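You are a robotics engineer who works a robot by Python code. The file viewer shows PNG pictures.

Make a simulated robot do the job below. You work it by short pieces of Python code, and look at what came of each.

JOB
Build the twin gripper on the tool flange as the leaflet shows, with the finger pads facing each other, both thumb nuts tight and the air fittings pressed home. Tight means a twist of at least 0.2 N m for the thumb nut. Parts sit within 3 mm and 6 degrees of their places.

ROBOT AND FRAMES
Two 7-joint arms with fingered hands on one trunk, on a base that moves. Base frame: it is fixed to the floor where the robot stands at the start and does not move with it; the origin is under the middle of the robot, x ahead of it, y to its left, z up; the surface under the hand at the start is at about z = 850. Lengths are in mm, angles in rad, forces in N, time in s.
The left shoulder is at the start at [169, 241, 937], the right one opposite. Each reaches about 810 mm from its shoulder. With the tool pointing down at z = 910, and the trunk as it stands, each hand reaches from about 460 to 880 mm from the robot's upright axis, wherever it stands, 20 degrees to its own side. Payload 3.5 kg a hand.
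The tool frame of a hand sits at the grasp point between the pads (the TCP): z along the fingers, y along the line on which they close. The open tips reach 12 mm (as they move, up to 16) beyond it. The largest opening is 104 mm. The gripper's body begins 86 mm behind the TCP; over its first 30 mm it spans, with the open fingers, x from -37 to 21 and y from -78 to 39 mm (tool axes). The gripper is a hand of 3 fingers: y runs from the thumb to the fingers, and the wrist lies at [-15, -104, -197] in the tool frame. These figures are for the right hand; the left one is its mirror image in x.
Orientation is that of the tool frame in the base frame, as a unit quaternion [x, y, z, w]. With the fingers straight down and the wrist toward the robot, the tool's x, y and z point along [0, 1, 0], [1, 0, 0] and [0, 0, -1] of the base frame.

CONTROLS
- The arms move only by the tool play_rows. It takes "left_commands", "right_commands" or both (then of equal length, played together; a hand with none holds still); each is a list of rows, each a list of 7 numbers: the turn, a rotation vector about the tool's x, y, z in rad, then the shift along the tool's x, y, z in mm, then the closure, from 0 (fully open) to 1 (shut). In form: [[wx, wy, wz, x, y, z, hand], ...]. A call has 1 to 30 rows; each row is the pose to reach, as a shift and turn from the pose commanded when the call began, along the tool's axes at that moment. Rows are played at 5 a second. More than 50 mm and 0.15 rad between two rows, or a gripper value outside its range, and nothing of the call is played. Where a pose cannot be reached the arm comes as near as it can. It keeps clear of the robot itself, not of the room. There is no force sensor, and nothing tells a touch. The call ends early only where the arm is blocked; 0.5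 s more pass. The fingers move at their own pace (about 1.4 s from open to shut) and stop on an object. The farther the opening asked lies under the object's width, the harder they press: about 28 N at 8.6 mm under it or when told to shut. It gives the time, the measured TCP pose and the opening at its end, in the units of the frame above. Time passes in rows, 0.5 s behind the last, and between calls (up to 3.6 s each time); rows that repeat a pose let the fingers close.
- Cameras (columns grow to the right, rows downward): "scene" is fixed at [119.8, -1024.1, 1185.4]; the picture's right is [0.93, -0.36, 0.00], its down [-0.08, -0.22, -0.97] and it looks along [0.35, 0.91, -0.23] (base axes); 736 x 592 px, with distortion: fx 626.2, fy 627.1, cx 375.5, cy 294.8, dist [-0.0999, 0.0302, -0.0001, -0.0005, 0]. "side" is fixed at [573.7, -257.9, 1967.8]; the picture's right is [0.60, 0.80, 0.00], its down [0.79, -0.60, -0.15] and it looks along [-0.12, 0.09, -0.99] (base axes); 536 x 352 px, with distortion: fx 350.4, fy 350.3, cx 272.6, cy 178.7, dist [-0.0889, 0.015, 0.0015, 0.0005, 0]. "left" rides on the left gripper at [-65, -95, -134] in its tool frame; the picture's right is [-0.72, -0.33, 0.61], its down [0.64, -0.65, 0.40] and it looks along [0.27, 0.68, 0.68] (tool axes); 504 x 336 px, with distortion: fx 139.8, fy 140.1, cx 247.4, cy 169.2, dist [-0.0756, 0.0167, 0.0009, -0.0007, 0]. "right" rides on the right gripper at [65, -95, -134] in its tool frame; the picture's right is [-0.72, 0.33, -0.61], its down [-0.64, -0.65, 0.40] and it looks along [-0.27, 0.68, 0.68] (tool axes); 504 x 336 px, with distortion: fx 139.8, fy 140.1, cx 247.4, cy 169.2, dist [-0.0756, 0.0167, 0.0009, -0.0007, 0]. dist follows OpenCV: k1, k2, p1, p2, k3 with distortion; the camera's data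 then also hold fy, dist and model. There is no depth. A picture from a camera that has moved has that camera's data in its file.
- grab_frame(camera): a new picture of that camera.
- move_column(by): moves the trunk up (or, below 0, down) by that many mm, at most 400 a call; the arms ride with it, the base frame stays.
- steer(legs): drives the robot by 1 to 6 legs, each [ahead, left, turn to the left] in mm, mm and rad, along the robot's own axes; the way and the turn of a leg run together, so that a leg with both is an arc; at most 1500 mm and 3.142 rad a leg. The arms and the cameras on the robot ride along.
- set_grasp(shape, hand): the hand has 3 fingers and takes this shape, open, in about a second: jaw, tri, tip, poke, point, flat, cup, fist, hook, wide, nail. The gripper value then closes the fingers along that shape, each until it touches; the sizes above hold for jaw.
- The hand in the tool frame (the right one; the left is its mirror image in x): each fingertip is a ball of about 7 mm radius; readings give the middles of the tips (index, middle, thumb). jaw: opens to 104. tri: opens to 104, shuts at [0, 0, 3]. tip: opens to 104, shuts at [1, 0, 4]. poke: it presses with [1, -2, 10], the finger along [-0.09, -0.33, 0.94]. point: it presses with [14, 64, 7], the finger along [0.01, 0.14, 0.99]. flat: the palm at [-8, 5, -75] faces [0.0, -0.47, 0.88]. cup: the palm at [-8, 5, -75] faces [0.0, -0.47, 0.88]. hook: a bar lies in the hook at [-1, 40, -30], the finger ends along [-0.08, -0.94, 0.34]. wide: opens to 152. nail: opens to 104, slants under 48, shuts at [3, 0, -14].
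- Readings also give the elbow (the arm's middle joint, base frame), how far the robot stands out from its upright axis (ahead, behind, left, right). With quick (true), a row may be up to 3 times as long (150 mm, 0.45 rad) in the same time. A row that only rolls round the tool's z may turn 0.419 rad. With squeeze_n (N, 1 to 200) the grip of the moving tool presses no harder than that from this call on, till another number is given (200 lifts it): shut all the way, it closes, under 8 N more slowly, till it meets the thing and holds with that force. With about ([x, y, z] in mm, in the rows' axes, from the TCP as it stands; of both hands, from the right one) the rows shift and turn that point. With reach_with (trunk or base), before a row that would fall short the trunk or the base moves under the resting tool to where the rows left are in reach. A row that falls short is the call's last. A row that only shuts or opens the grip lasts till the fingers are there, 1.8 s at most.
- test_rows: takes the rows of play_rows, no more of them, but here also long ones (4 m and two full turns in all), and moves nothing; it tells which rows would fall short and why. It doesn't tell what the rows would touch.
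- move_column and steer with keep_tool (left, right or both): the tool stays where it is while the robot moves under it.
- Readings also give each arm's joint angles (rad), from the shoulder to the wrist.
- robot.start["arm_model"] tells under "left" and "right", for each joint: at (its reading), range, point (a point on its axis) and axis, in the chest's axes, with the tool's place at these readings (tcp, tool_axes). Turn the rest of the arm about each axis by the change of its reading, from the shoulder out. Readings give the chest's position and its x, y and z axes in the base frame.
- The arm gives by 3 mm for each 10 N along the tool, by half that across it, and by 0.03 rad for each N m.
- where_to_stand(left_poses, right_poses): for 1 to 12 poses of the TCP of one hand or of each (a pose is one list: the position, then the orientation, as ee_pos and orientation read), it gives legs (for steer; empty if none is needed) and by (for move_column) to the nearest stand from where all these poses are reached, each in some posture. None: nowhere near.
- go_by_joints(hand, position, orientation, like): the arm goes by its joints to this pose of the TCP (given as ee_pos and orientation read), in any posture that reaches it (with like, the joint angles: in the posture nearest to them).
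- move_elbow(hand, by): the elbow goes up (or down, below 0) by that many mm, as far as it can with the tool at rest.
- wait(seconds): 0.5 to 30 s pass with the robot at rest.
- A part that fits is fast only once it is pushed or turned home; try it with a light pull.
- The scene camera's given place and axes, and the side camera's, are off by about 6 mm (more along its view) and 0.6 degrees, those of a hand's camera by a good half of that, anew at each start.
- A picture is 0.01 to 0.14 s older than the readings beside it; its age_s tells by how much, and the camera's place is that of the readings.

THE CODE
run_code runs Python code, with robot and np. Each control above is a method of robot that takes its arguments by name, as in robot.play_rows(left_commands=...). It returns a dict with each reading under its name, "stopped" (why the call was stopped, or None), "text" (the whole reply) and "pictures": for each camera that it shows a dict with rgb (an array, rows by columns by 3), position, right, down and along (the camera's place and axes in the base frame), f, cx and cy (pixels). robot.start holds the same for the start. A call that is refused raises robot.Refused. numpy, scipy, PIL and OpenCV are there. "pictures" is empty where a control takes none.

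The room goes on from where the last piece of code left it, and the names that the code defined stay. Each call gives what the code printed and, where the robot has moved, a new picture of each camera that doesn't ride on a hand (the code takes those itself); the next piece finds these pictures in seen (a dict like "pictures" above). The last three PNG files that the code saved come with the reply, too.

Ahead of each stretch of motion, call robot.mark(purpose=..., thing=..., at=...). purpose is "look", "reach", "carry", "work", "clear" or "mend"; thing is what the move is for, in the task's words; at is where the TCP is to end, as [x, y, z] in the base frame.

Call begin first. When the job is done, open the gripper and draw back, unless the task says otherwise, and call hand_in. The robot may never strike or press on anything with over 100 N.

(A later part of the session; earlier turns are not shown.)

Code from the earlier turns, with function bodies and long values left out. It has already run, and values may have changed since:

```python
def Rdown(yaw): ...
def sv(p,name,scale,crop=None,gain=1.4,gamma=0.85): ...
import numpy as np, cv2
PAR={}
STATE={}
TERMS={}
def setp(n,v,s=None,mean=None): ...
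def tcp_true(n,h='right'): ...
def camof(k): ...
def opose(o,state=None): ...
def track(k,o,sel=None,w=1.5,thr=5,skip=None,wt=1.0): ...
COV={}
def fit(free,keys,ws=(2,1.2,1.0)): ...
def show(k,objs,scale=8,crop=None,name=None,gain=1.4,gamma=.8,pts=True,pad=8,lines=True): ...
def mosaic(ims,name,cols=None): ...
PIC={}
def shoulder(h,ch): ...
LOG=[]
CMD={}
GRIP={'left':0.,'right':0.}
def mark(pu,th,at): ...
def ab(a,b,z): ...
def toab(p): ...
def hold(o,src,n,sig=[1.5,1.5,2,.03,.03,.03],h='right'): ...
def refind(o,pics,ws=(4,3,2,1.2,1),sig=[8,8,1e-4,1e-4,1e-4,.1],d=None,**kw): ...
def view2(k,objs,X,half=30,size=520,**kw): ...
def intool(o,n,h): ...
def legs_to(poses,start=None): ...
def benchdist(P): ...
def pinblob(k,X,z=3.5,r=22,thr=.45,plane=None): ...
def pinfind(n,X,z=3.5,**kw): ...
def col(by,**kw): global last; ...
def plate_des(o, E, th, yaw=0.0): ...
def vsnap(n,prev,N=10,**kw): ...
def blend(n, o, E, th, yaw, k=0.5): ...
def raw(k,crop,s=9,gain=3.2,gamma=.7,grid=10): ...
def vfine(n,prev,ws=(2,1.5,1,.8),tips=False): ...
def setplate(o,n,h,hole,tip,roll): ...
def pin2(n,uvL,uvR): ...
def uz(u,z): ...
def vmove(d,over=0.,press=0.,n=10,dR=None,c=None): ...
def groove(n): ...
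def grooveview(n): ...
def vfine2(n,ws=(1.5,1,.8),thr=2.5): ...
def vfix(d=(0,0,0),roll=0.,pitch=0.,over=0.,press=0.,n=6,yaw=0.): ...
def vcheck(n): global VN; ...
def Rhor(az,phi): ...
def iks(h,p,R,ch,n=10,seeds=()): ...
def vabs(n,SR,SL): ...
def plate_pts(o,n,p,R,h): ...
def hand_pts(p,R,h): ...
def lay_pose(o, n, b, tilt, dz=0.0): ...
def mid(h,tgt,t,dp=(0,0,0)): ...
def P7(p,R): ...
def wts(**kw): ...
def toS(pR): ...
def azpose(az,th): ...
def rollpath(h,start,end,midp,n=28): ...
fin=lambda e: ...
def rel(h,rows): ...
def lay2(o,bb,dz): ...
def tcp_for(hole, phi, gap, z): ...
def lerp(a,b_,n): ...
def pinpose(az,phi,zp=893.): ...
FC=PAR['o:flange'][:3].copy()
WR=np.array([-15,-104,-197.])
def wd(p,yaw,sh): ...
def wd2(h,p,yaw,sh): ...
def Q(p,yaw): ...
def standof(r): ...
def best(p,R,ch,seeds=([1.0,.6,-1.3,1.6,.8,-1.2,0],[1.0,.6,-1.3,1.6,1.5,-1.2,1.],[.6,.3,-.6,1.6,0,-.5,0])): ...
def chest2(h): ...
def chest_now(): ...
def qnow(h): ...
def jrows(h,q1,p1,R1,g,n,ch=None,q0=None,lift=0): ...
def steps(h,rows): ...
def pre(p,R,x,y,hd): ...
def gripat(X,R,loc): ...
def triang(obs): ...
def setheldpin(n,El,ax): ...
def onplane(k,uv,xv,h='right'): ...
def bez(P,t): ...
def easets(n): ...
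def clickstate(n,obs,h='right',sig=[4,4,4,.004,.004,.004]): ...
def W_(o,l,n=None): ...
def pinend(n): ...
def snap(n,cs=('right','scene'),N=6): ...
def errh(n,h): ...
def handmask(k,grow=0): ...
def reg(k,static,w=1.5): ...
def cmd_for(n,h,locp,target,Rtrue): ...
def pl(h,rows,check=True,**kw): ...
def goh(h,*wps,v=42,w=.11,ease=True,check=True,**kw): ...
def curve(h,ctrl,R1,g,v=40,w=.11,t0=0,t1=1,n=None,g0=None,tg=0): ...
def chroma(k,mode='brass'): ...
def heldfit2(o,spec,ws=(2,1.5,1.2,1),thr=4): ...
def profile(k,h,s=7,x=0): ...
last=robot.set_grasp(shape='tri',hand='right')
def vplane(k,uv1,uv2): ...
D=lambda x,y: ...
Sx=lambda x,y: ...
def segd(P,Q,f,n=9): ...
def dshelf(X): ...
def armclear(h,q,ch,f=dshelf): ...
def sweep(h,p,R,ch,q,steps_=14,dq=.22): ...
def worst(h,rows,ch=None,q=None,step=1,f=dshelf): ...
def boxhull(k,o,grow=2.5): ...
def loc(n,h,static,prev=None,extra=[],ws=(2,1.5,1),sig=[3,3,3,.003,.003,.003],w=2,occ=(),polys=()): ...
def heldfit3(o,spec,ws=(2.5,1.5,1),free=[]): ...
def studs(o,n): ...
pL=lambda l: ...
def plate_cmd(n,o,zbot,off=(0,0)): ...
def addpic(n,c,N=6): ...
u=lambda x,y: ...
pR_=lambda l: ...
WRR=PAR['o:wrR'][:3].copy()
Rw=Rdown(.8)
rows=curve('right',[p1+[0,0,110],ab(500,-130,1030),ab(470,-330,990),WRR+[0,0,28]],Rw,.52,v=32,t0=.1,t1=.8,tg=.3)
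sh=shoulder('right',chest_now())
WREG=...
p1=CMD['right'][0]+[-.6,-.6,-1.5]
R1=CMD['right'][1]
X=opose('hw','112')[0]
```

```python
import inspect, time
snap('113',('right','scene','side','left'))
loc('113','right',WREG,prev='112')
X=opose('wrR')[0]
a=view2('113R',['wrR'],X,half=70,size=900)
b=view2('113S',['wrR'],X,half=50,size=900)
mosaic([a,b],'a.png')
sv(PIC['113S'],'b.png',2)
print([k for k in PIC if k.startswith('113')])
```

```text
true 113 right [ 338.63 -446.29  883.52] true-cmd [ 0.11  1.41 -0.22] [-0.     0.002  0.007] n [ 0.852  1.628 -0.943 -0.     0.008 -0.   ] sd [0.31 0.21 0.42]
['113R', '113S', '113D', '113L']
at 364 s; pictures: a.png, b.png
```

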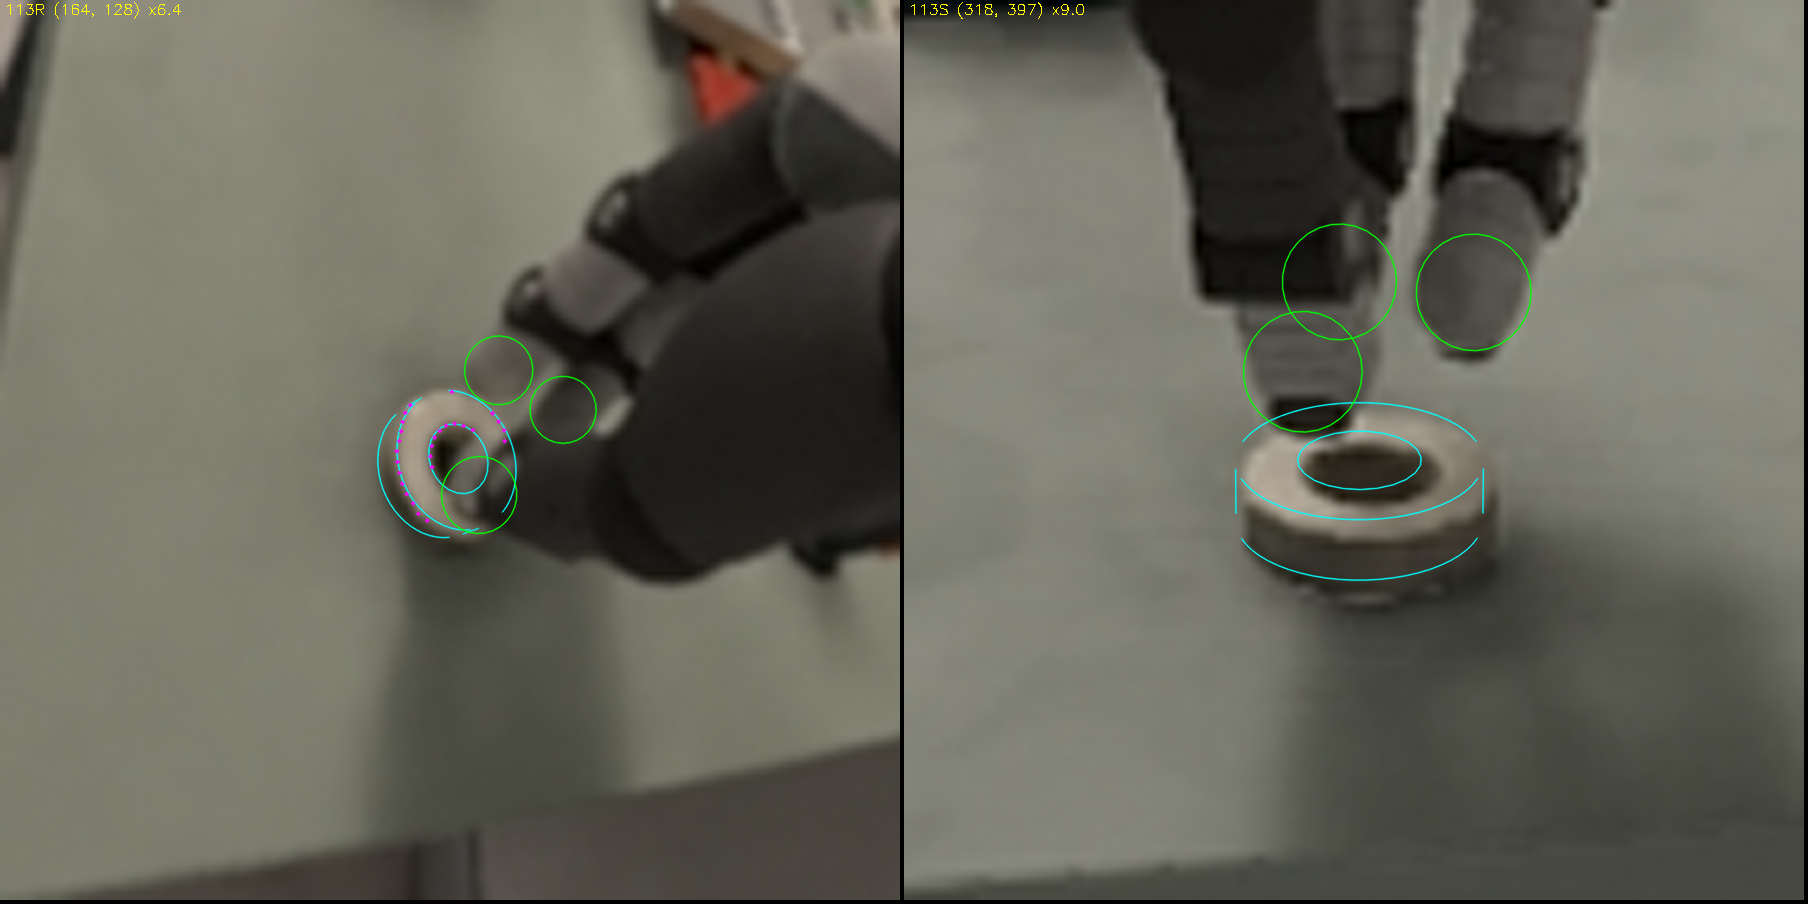

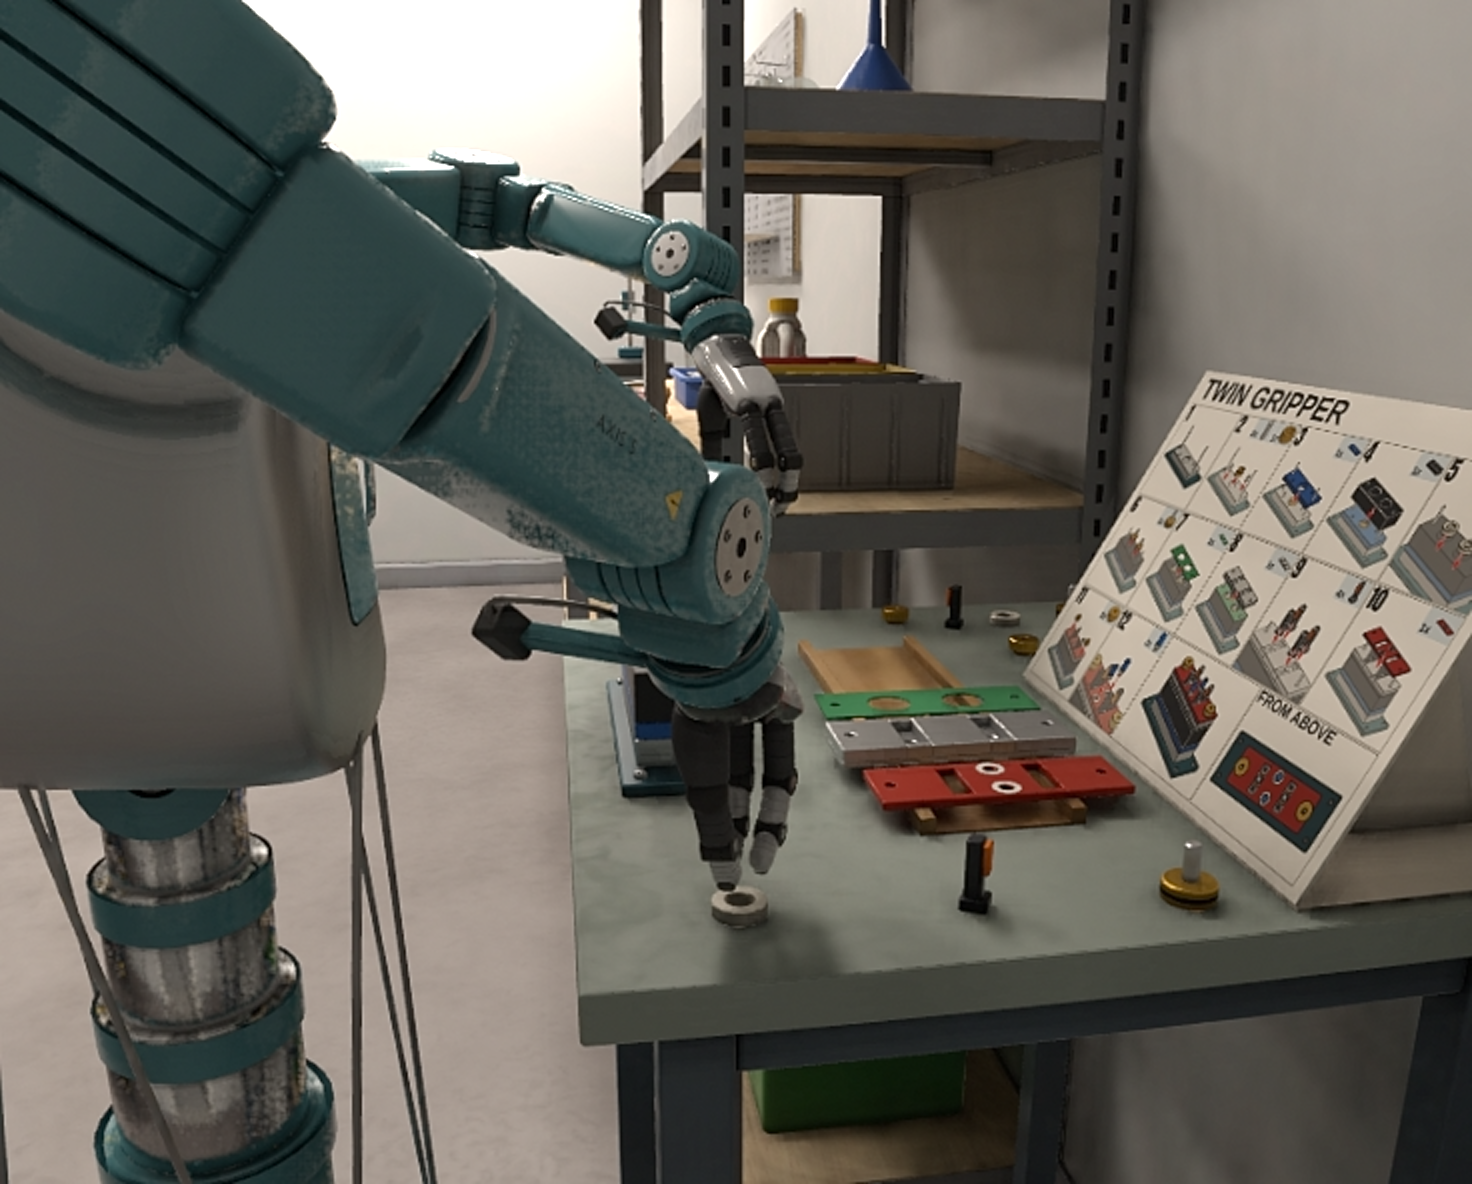

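```python
X=opose('wrR')[0]
a=view2('113S',[],X,half=22,size=900,gain=2.2,lines=False)
b=view2('113R',[],X,half=22,size=900,gain=1.8,lines=False)
mosaic([a,b],'a.png')
sv(PIC['113D'],'b.png',3)
print(last['right_fingertips'] if 'right_fingertips' in last else last.keys())
```

```text
[[7.5, 12.3, 4.6], [-9.3, 14.7, 3.8], [0.5, -14.4, 3.0]]
at 364 s; pictures: a.png, b.png
```

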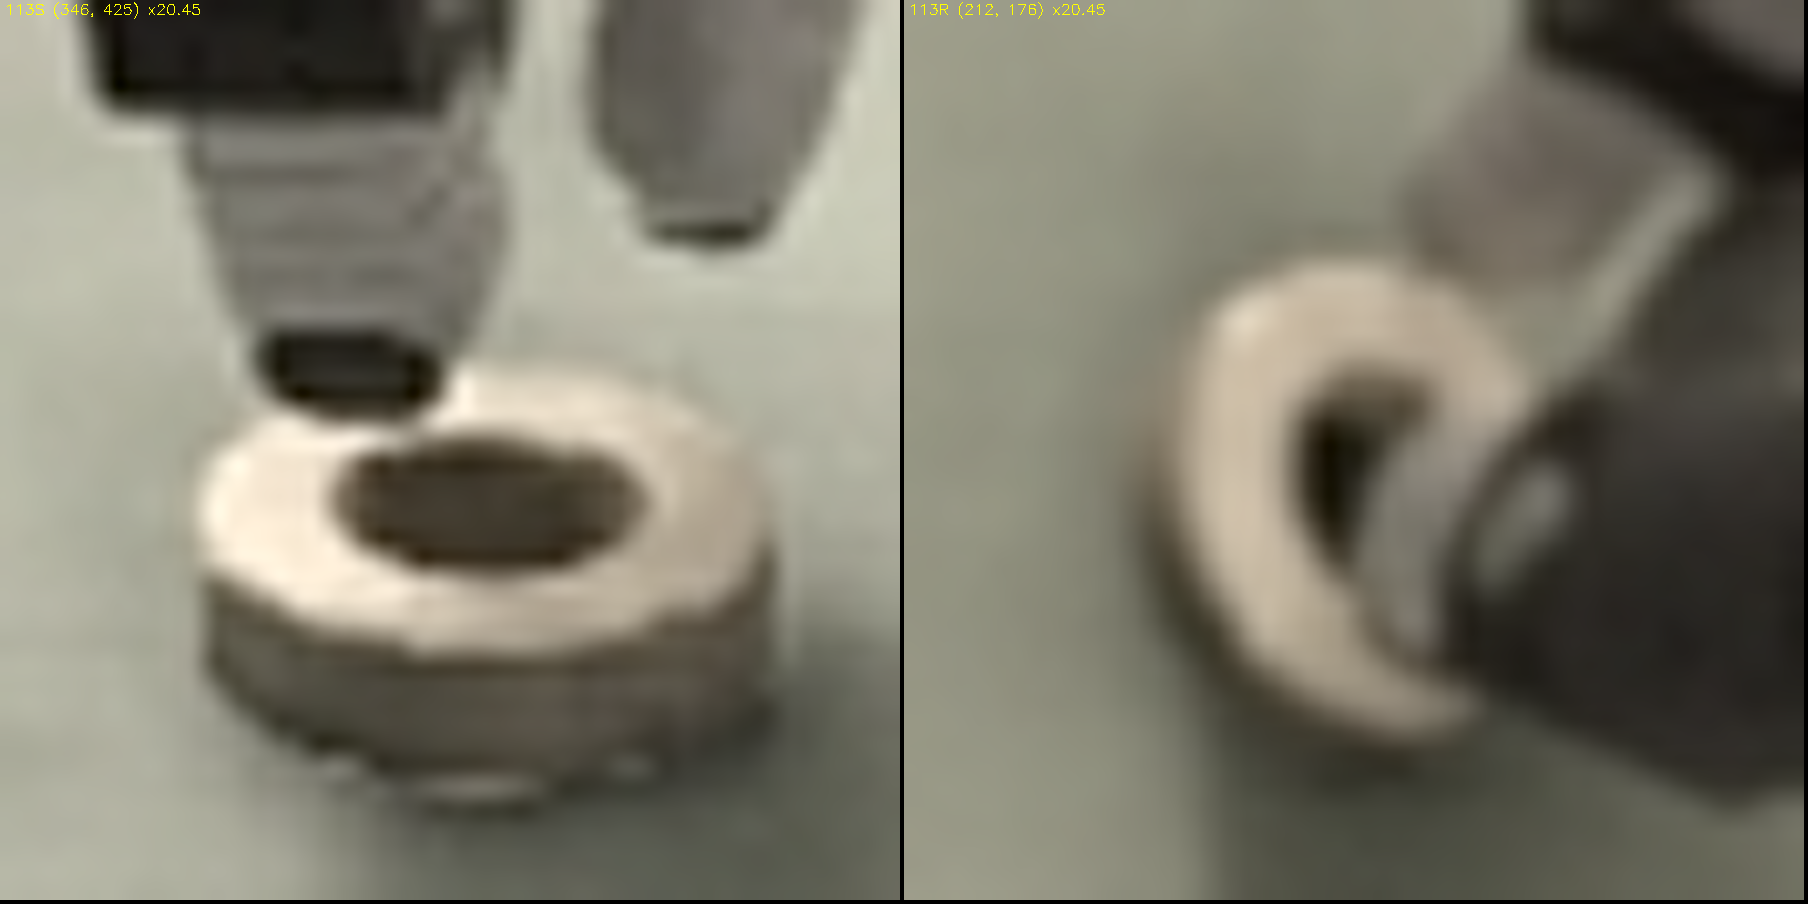

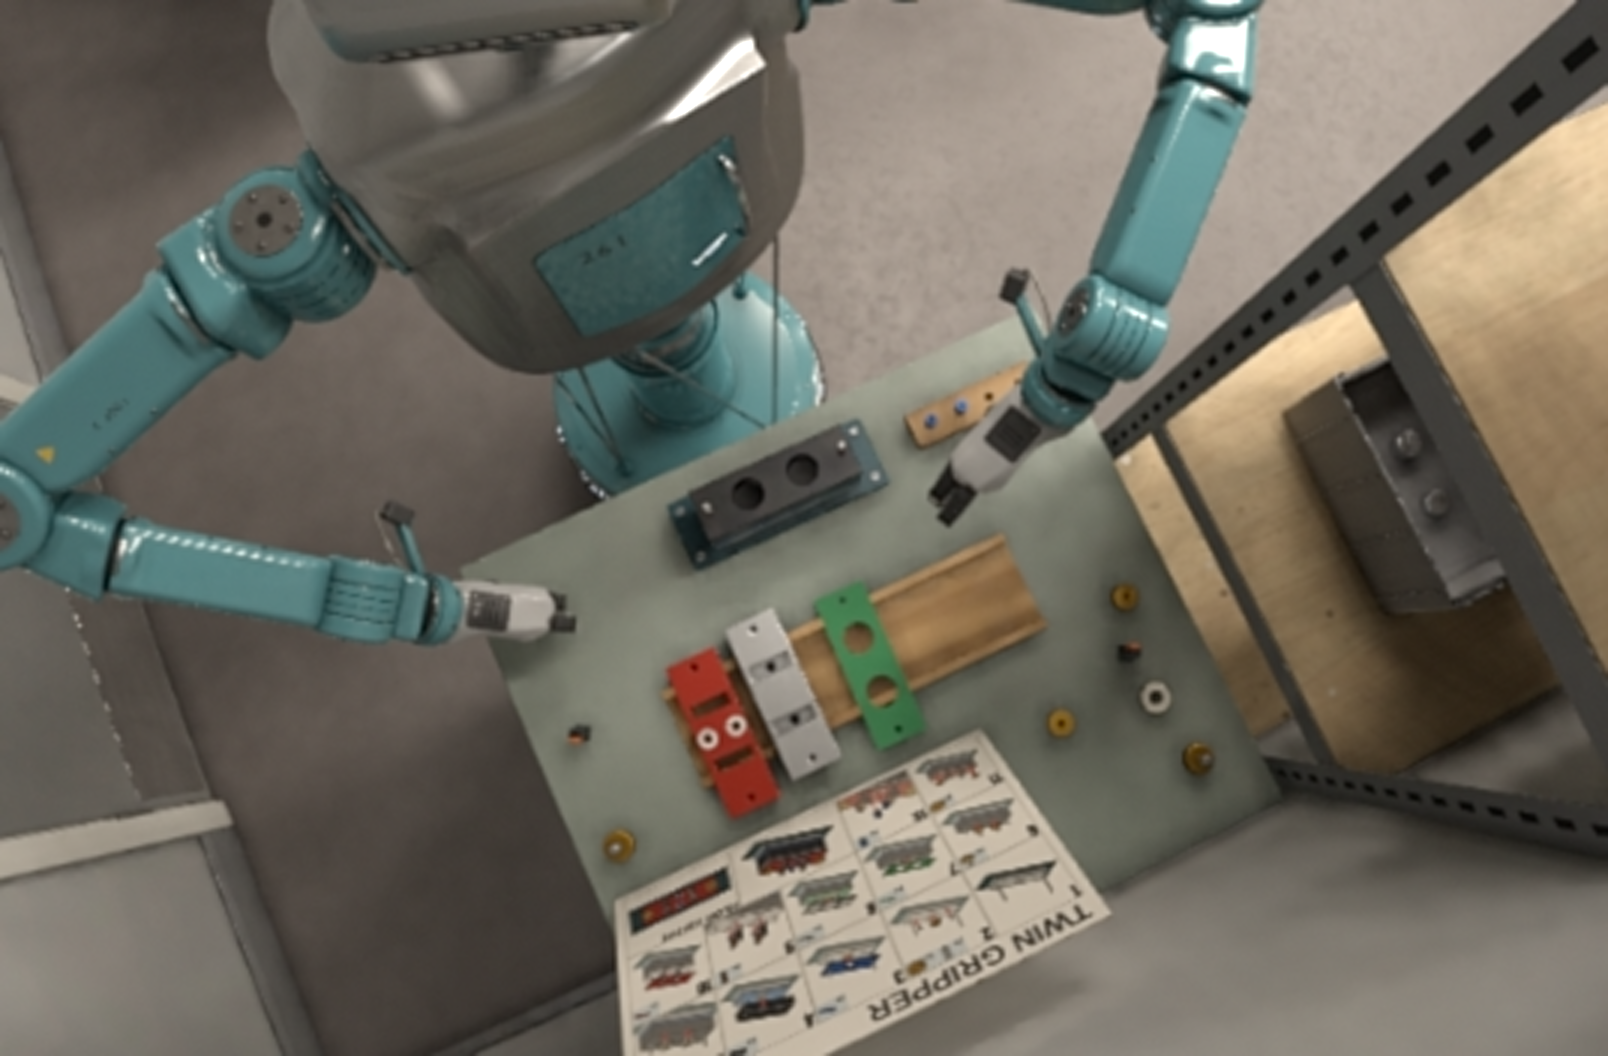

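```python
for c,r in LOG[-5:]:
    print(r['time'] if 'time' in r else '', np.round(c[0],1), np.round(r['right_ee_pos'],1) if 'right_ee_pos' in r else '', r['right_fingertips'], [ (k,r[k]) for k in r if 'open' in k or 'gap' in k or 'grip' in k])
print(list(last.keys()))
print(sorted(set(k for k in PIC if k[:3] in('108','109','110','111','112','113'))))
X=opose('wrR')[0]
ims=[view2(k,[],X,half=30,size=600,gain=2.0,lines=True) for k in ['110S','111S','112S'] if k in PIC]
ims+=[view2(k,[],X,half=30,size=600,gain=1.6,lines=True) for k in ['110R','111R','112R'] if k in PIC]
mosaic(ims,'a.png',3)
```

```text
355.7 [ 387.  -172.3  922.8] [ 383.9 -172.5  922.4] [[9.0, 40.6, 4.8], [-8.4, 42.2, 4.5], [0.7, -44.1, 2.5]] [('left_finger_gap', 70.1), ('right_finger_gap', 69.5)]
359.1 [ 339.3 -445.9  889.9] [ 337.9 -445.   889.1] [[8.8, 32.7, 4.3], [-9.1, 31.8, 4.6], [0.1, -32.9, 3.4]] [('left_finger_gap', 70.1), ('right_finger_gap', 49.1)]
360.6 [ 339.1 -447.1  865.2] [ 339.1 -446.2  866.7] [[8.6, 29.0, 4.4], [-8.7, 28.5, 4.3], [-0.3, -29.0, 2.6]] [('left_finger_gap', 70.1), ('right_finger_gap', 44.1)]
362.5 [ 338.5 -447.7  863.7] [ 339.7 -447.6  864. ] [[8.4, 18.5, 3.7], [-8.2, 19.1, 4.2], [0.1, -19.9, 2.3]] [('left_finger_gap', 70.1), ('right_finger_gap', 23.8)]
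363.6 [ 338.5 -447.7  883.7] [ 337.2 -447.6  885.4] [[7.5, 12.3, 4.6], [-9.3, 14.7, 3.8], [0.5, -14.4, 3.0]] [('left_finger_gap', 70.1), ('right_finger_gap', 12.2)]
['stopped', 'text', 'time', 'left_ee_pos', 'left_orientation', 'left_finger_gap', 'left_shape', 'left_fingertips', 'left_joint angles', 'left_elbow', 'right_ee_pos', 'right_orientation', 'right_finger_gap', 'right_shape', 'right_fingertips', 'right_joint angles', 'right_elbow', "right joints allow a turn about the tool's z of", 'trunk travel left (down, up)', 'robot x, y, heading', 'stands out', 'chest position', 'chest axes', 'pictures']
['108R', '108S', '109R', '109S', '110D', '110L', '110R', '110S', '111R', '111S', '112R', '112S', '113D', '113L', '113R', '113S']
at 364 s; pictures: a.png
```

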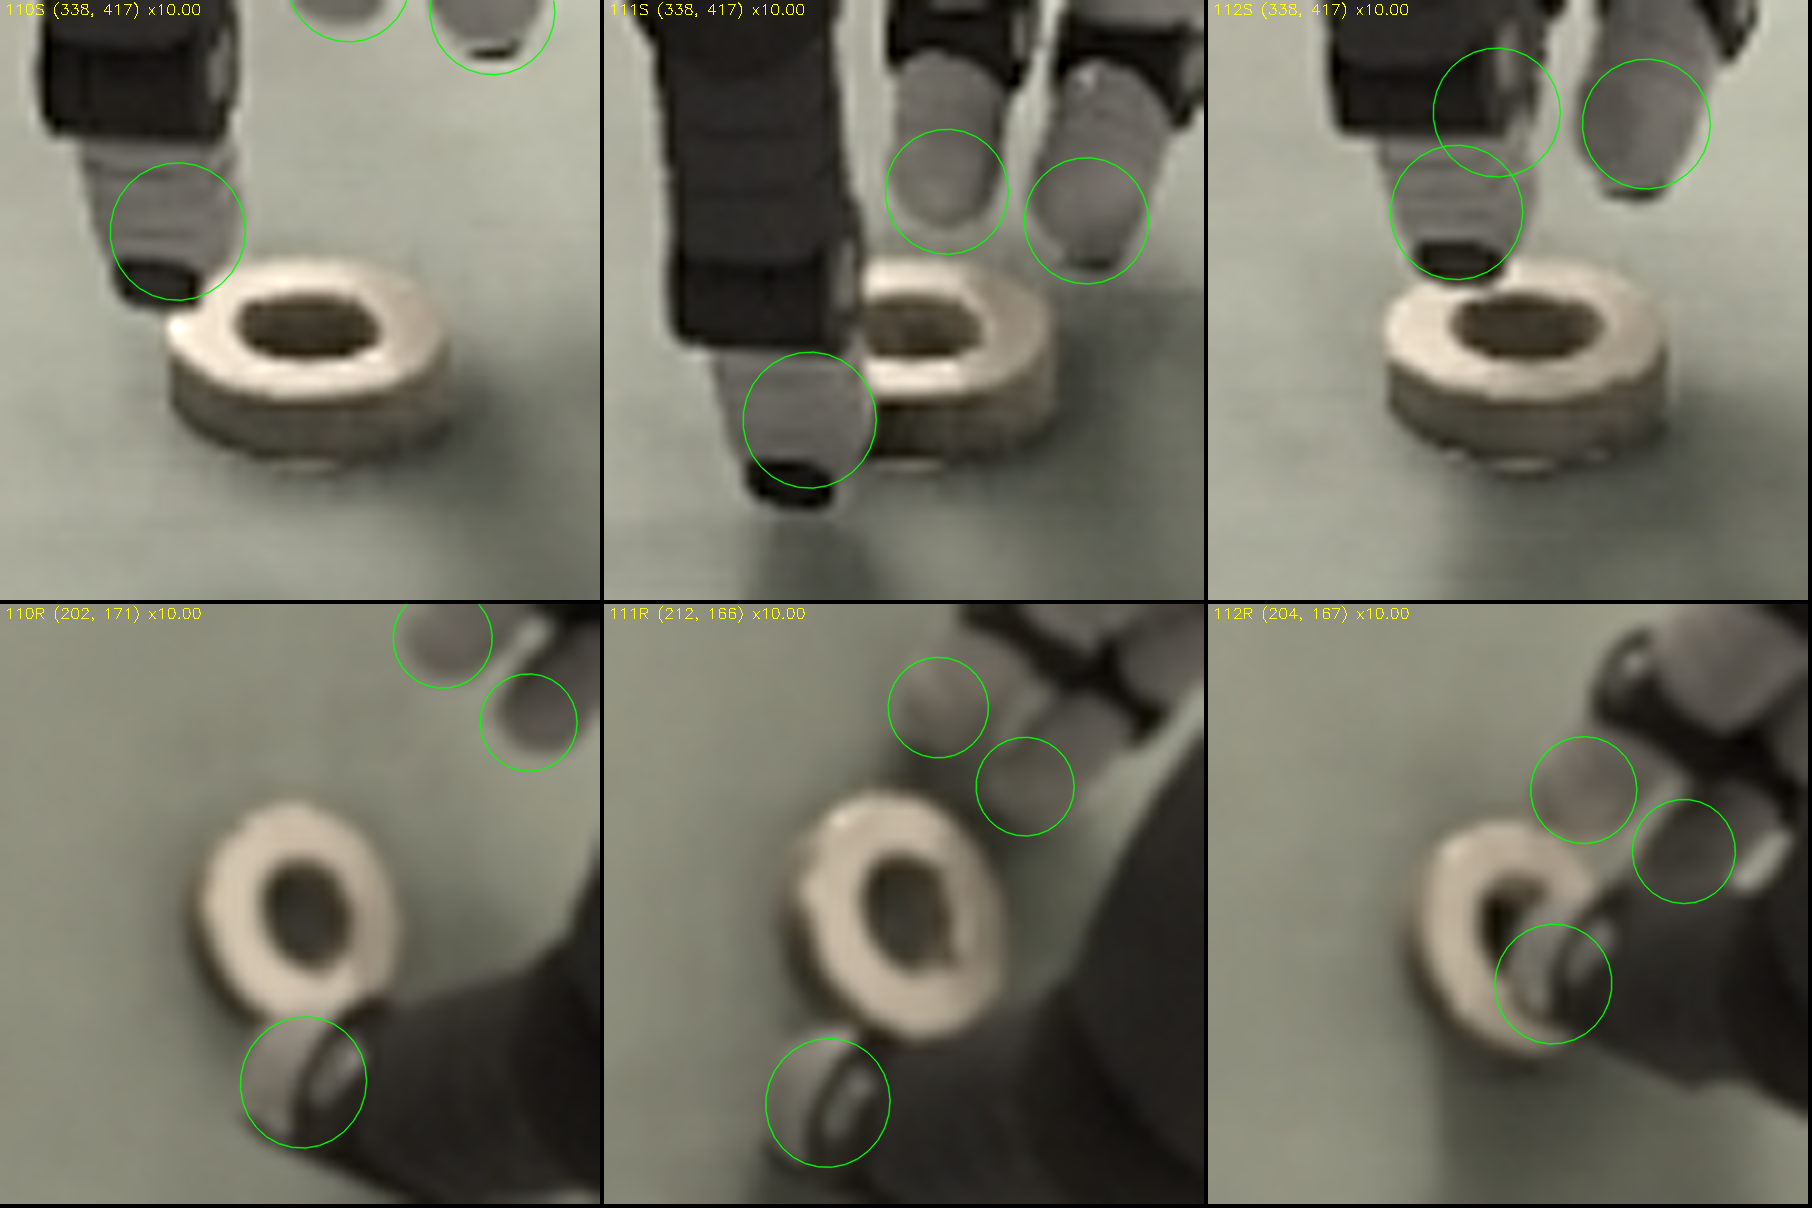

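```python
for c,r in LOG:
    for h in ('right','left'):
        if r.get(h+'_shape')=='nail': print(h,r['time'],r[h+'_finger_gap'],r[h+'_fingertips'],np.round(r[h+'_ee_pos'],1))
```

```text
right 51.7 17.4 [[3.0, 14.9, -13.7], [-8.9, -4.3, -47.4], [2.2, -16.6, -14.3]] [441.9 111.2 927.2]
right 53.5 17.0 [[2.8, 15.2, -13.3], [-8.9, -4.3, -47.4], [1.9, -16.6, -15.0]] [447.8 109.9 859.5]
right 54.6 6.5 [[4.1, 7.7, -14.1], [-8.7, -3.3, -49.4], [2.2, -12.7, -16.5]] [448.1 109.8 859.7]
right 55.5 3.2 [[3.9, 7.1, -12.8], [-8.9, -3.2, -52.6], [0.9, -11.3, -16.6]] [446.2 108.4 866.4]
right 60.1 2.1 [[3.9, 7.1, -12.8], [-8.9, -3.2, -52.6], [2.9, -11.4, -15.5]] [445.9 108.9 869.6]
right 61.7 2.1 [[3.9, 7.1, -12.8], [-8.9, -3.2, -52.6], [2.9, -11.4, -15.5]] [446.  109.7 882.9]
right 65.4 1.8 [[3.9, 7.1, -12.8], [-9.0, -3.8, -53.1], [3.3, -10.9, -14.9]] [ 379.  -127.6  897.5]
right 66.3 1.5 [[3.9, 7.1, -12.8], [-9.0, -3.8, -53.1], [3.3, -10.9, -14.9]] [ 380.9 -127.2  890. ]
right 67.6 1.4 [[3.9, 7.1, -12.8], [-9.0, -3.8, -53.1], [3.3, -10.9, -14.9]] [ 382.  -128.   886.3]
right 68.5 1.6 [[3.9, 7.1, -12.8], [-9.0, -3.8, -53.1], [3.3, -10.9, -14.9]] [ 381.5 -128.8  879.9]
right 69.7 14.7 [[2.9, 14.3, -13.3], [-8.7, -4.6, -49.3], [2.9, -14.4, -15.7]] [ 381.5 -128.8  879.5]
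right 71.5 15.9 [[2.9, 15.2, -14.2], [-8.6, -4.4, -48.2], [2.3, -15.7, -15.2]] [ 381.8 -128.7  990.7]
right 259.0 23.3 [[2.0, 17.8, -14.3], [-8.7, -4.0, -46.9], [1.6, -20.2, -14.7]] [ 368.2 -356.4  869.4]
right 260.2 16.9 [[2.2, 16.1, -13.3], [-9.7, -2.7, -46.8], [1.5, -17.0, -15.3]] [ 366.8 -359.8  847. ]
right 260.7 16.9 [[2.2, 16.1, -13.3], [-9.7, -2.7, -46.8], [1.5, -17.0, -15.3]] [ 367.6 -359.8  843.6]
right 261.2 17.2 [[2.9, 16.9, -14.4], [-9.7, -2.7, -46.8], [1.5, -17.0, -15.3]] [ 366.7 -358.9  842.9]
right 261.9 9.3 [[3.4, 9.3, -14.1], [-9.7, -2.7, -46.8], [2.5, -11.4, -15.5]] [ 366.3 -358.4  843.1]
right 263.2 3.1 [[4.1, 6.7, -14.3], [-9.1, -3.0, -54.2], [2.6, -10.4, -15.7]] [ 366.8 -361.1  871.1]
right 266.5 2.8 [[4.1, 6.7, -14.3], [-8.7, -3.3, -56.8], [2.6, -10.4, -15.7]] [ 398.7 -218.8  907.8]
right 267.7 2.7 [[4.1, 6.7, -14.3], [-8.7, -3.3, -56.8], [3.4, -11.2, -14.9]] [ 373.  -217.   895.3]
right 268.8 2.6 [[4.1, 6.7, -14.3], [-8.7, -3.3, -56.8], [3.4, -11.2, -14.9]] [ 374.7 -217.9  888.1]
right 269.8 2.6 [[4.1, 6.7, -14.3], [-8.7, -3.3, -56.8], [3.4, -11.2, -14.9]] [ 378.8 -218.9  886.3]
right 270.3 2.6 [[4.1, 6.7, -14.3], [-8.7, -3.3, -56.8], [3.4, -11.2, -14.9]] [ 381.7 -218.4  886.5]
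right 271.8 14.6 [[3.2, 15.0, -12.9], [-8.4, -4.5, -45.1], [3.4, -14.8, -15.3]] [ 384.2 -219.8  887.4]
right 274.8 14.6 [[3.2, 15.0, -12.9], [-9.3, -3.6, -47.2], [3.4, -14.8, -15.3]] [ 435.4 -370.4  993.6]
right 276.3 14.6 [[3.2, 15.0, -12.9], [-9.3, -3.6, -47.2], [3.4, -14.8, -15.3]] [ 435.6 -370.4  993.1]
right 283.2 14.6 [[3.2, 15.0, -12.9], [-9.3, -3.6, -47.2], [3.4, -14.8, -15.3]] [ 441.8 -539.9 1018.2]
right 289.7 14.6 [[3.2, 15.0, -12.9], [-9.3, -3.6, -47.2], [3.4, -14.8, -15.3]] [ 441.  -538.8 1018.9]
right 290.9 14.6 [[3.2, 15.0, -12.9], [-9.3, -3.6, -47.2], [3.4, -14.8, -15.3]] [ 440.9 -538.6 1018.9]
right 292.3 14.6 [[3.2, 15.0, -12.9], [-9.3, -3.6, -47.2], [3.4, -14.8, -15.3]] [ 442.7 -538.4 1017.7]
right 294.0 14.6 [[3.2, 15.0, -12.9], [-9.3, -3.6, -47.2], [3.4, -14.8, -15.3]] [ 442.5 -538.4 1018. ]
right 295.0 14.6 [[3.2, 15.0, -12.9], [-9.3, -3.6, -47.2], [3.4, -14.8, -15.3]] [ 442.4 -538.5 1018.1]
right 297.0 14.6 [[3.2, 15.0, -12.9], [-9.3, -3.6, -47.2], [3.4, -14.8, -15.3]] [ 442.6 -538.6 1017.6]
right 303.4 14.6 [[3.2, 15.0, -12.9], [-9.3, -3.6, -47.2], [3.4, -14.8, -15.3]] [ 442.7 -538.4 1017.6]
right 304.6 14.6 [[3.2, 15.0, -12.9], [-9.3, -3.6, -47.2], [3.4, -14.8, -15.3]] [ 440.2 -538.3 1018.5]
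right 305.5 14.6 [[3.2, 15.0, -12.9], [-9.3, -3.6, -47.2], [3.4, -14.8, -15.3]] [ 440.3 -538.3 1018.5]
right 305.9 14.6 [[3.2, 15.0, -12.9], [-9.3, -3.6, -47.2], [3.4, -14.8, -15.3]] [ 440.1 -538.3 1018.5]
right 308.1 14.6 [[3.2, 15.0, -12.9], [-9.3, -3.6, -47.2], [3.4, -14.8, -15.3]] [ 440.4 -538.4 1018.4]
right 311.1 14.6 [[3.2, 15.0, -12.9], [-9.3, -3.6, -47.2], [3.4, -14.8, -15.3]] [ 440.4 -538.6 1018.3]
at 364 s; pictures: none, as the robot has not moved
```

```python
old=PAR['o:wrR'].copy()
for k in [k for k in TERMS if k[1]=='wrR']: del TERMS[k]
setp('o:wrR',old+[0.5,-0.5,-1.5,0,0,0],[3,3,3,1e-4,1e-4,1e-4])
setp('d:wring',[15,7.2,7.8],[.7,.7,.7])
track('113S','wrR',sel='ot|in|ob|os',w=2); track('113R','wrR',sel='ot|in',w=2)
print([it[0] for it in TERMS[('113S','wrR')]['items']])
keys=[('113S','wrR'),('113R','wrR')]+[('113R',o) for o in WREG if o!='wrR']
fit(['o:wrR','n:113:right','d:wring'],keys,ws=(2,1.5,1,1))
print(PAR['o:wrR'],PAR['d:wring'],tcp_true('113')[0],errh('113','right'),COV['o:wrR'],COV['n:113:right'])
X=opose('wrR')[0]
mosaic([view2('113S',['wrR'],X,half=22,size=800,gain=2.0),view2('113R',['wrR'],X,half=22,size=800,gain=1.6)],'a.png')
```

```text
['os1', 'os2', 'otn', 'otf', 'obn', 'in']
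[ 339.838 -448.403  861.037    0.       0.       0.   ] [15.492  8.143  7.775] [ 337.357 -448.286  884.908] [-1.163 -0.577  1.171] [0.203 0.464 0.277 0.    0.    0.   ] [0.347 0.414 0.483 0.002 0.001 0.001]
at 364 s; pictures: a.png
```

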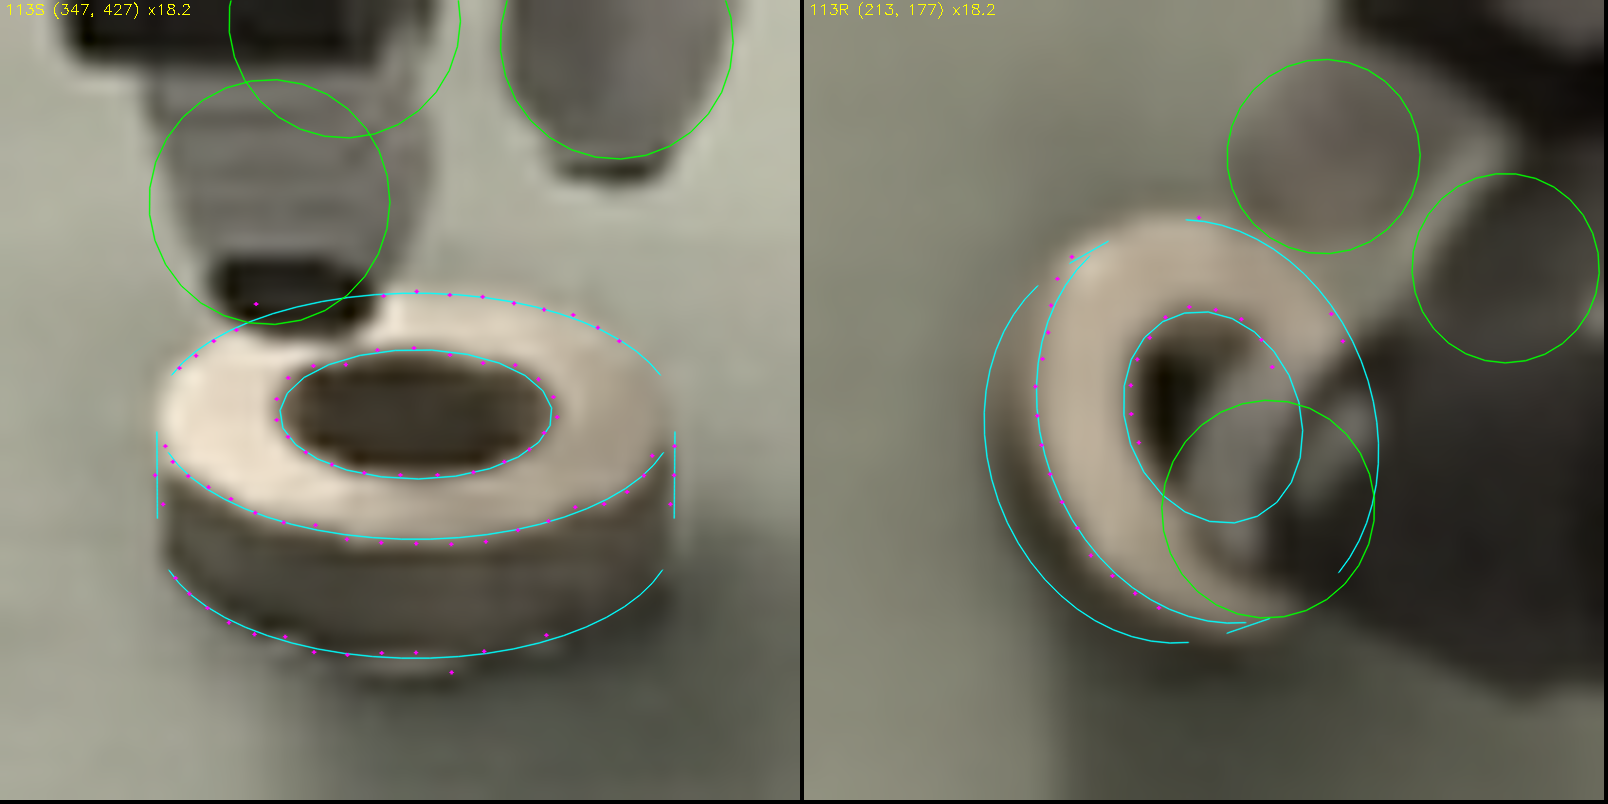

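```python
setp('d:wring',[15.4,8.1,7.8],[.3,.3,.3])
Xr=opose('wrR')[0]; YW=0.8
pc,Rc_=cmd_for('113','right',[2.5,-0.9,-12],[Xr[0],Xr[1],853.2+4.5],Rdown(YW))
print(pc,CMD['right'][0])
mark('mend','white ring',pc)
last=robot.set_grasp(shape='nail',hand='right'); GRIP['right']=0
p0=CMD['right'][0]
zs=[883,881,877,871,864,857,851,847.5,pc[2]]
rows=[(np.r_[p0[:2]+(pc[:2]-p0[:2])*min(1,(i+1)/5),max(z,pc[2])],Rc_,0.59) for i,z in enumerate(zs)]
pl('right',rows,squeeze_n=5)
snap('114'); loc('114','right',WREG,prev='113')
print(last['right_fingertips'],last['right_finger_gap'])
mosaic([view2('114S',['wrR'],Xr,half=45,size=900,gain=2.0),view2('114R',['wrR'],Xr,half=45,size=900,gain=1.6)],'a.png')
```

```text
[ 343.422 -448.922  844.529] [ 338.52  -447.709  883.737]
t=367.4 stop=None pos=[ 342.7 -448.3  843.4] yaw=0.796 tilt=[ 0.004 -0.002] gap=42.4 tips=[[0.9, 27.1, -13.8], [-9.6, -4.1, -47.3], [1.2, -29.5, -15.3]]
  q=[1.539, 1.459, -2.231, 2.157, 0.993, -0.3, 0.073] elbow=[113.6, -677.6, 1215.8] chest=[69.0, -135.7, 1242.4] base=[31.7, -134.4, -0.055]
  read-cmd=[-0.7  0.6 -1.1] rot=[-0.004 -0.005  0.001]
  TEXT: right joints allow a turn about the tool's z of: [0.0, 0.0]
true 114 right [ 341.1  -449.53  845.81] true-cmd [-2.32 -0.61  1.28] [-0.007 -0.002 -0.002] n [-2.521 -0.831  2.15  -0.003  0.003 -0.004] sd [0.28 0.16 0.3 ]
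[[0.9, 27.1, -13.8], [-9.6, -4.1, -47.3], [1.2, -29.5, -15.3]] 42.4
at 367 s; pictures: scene, side, a.png
```

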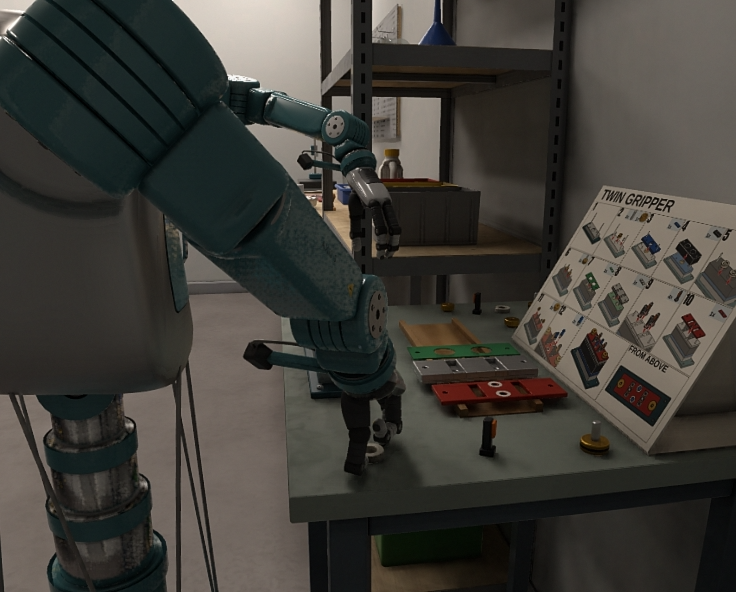

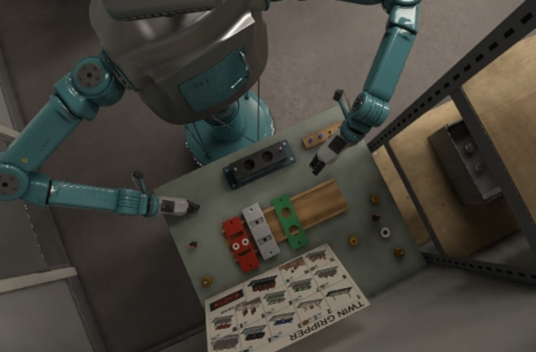

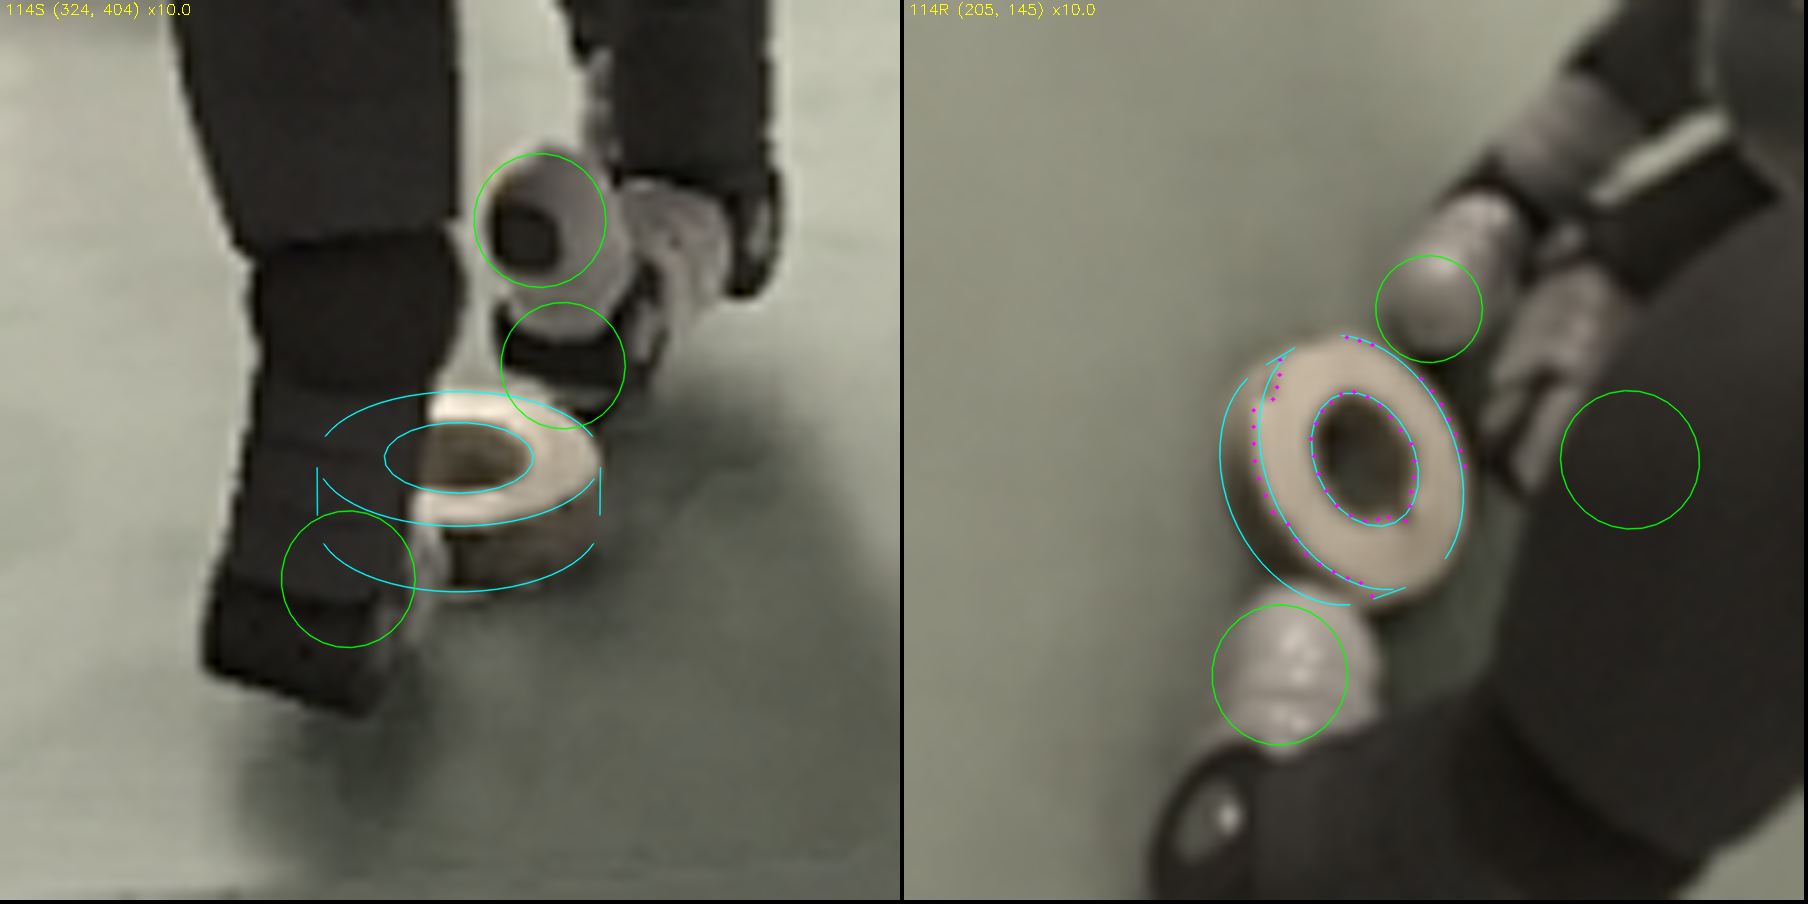

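```python
L=[]
for n,s in STATE.items():
    r=s['r']
    if r.get('right_shape')=='nail' and n+'S' in PIC:
        p,R=tcp_true(n); v=p-camof(n+'S')['position']; v/=np.linalg.norm(v)
        print(n,r['time'],r['right_finger_gap'],p.round(1),'view in tool',(R.T@v).round(2)); L.append(n)
```

```text
14 51.7 17.4 [442.6 110.4 927.2] view in tool [0.84 0.49 0.21]
15 53.5 17.0 [446.8 108.9 859.7] view in tool [0.86 0.44 0.26]
16 54.6 6.5 [447.9 109.2 860.5] view in tool [0.86 0.45 0.26]
17 55.5 3.2 [446.1 108.4 866.2] view in tool [0.86 0.45 0.26]
18 59.5 2.4 [446.2 108.3 866.2] view in tool [0.86 0.45 0.26]
19 60.1 2.1 [446.2 108.  869.6] view in tool [0.86 0.44 0.26]
20 61.7 2.1 [446.5 109.4 883.3] view in tool [0.86 0.45 0.24]
21 65.4 1.8 [ 378.9 -126.5  898.2] view in tool [ 0.93 -0.22  0.29]
22 66.3 1.5 [ 381.4 -126.9  890.5] view in tool [ 0.93 -0.2   0.32]
23 67.6 1.4 [ 382.  -128.   886.6] view in tool [ 0.92 -0.2   0.33]
24 71.5 15.9 [ 381.7 -129.1  990. ] view in tool [ 0.95 -0.22  0.21]
73 259.0 23.3 [ 369.2 -356.5  867.6] view in tool [-0.06  0.91  0.41]
74 260.2 16.9 [ 368.6 -358.2  846. ] view in tool [-0.07  0.9   0.43]
75 260.7 16.9 [ 368.9 -358.1  842.5] view in tool [-0.07  0.9   0.44]
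76 261.2 17.2 [ 368.6 -357.3  841.2] view in tool [-0.07  0.9   0.44]
77 263.2 3.1 [ 367.4 -358.1  869.4] view in tool [-0.06  0.91  0.41]
78 266.5 2.8 [ 395.6 -218.5  908.9] view in tool [-0.42  0.89 -0.17]
79 267.7 2.7 [ 370.5 -217.4  896.1] view in tool [-0.41  0.89 -0.19]
80 268.8 2.6 [ 371.8 -217.6  888.2] view in tool [-0.42  0.89 -0.19]
81 269.8 2.6 [ 375.6 -216.8  886.6] view in tool [-0.43  0.88 -0.19]
82 271.8 14.6 [ 380.5 -219.2  886.9] view in tool [-0.43  0.88 -0.18]
83 274.8 14.6 [ 436.  -370.7  993.6] view in tool [0.12 0.96 0.26]
84 283.2 14.6 [ 441.8 -539.9 1018.2] view in tool [0.61 0.74 0.27]
85 290.9 14.6 [ 440.9 -538.6 1018.9] view in tool [0.62 0.74 0.27]
88 303.4 14.6 [ 442.7 -538.4 1017.6] view in tool [0.61 0.74 0.27]
89 304.6 14.6 [ 440.2 -538.3 1018.5] view in tool [0.62 0.74 0.27]
90 305.5 14.6 [ 440.3 -538.3 1018.5] view in tool [0.62 0.74 0.27]
91 308.1 14.6 [ 440.4 -538.4 1018.4] view in tool [0.62 0.74 0.27]
92 311.1 14.6 [ 440.4 -538.6 1018.3] view in tool [0.62 0.74 0.27]
114 367.4 42.4 [ 341.1 -449.5  845.8] view in tool [0.36 0.8  0.48]
at 367 s; pictures: none, as the robot has not moved
```

```python
a=profile('24S','right',7,2); b=profile('14S','right',7,2)
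mosaic([a[300:,100:1000],b[300:,100:1000]],'a.png')
addpic('114','left'); 
print([k for k in PIC if k.startswith('114')])
sv(PIC['114L'],'b.png',3)
```

```text
['114R', '114S', '114L']
at 367 s; pictures: a.png, b.png
```

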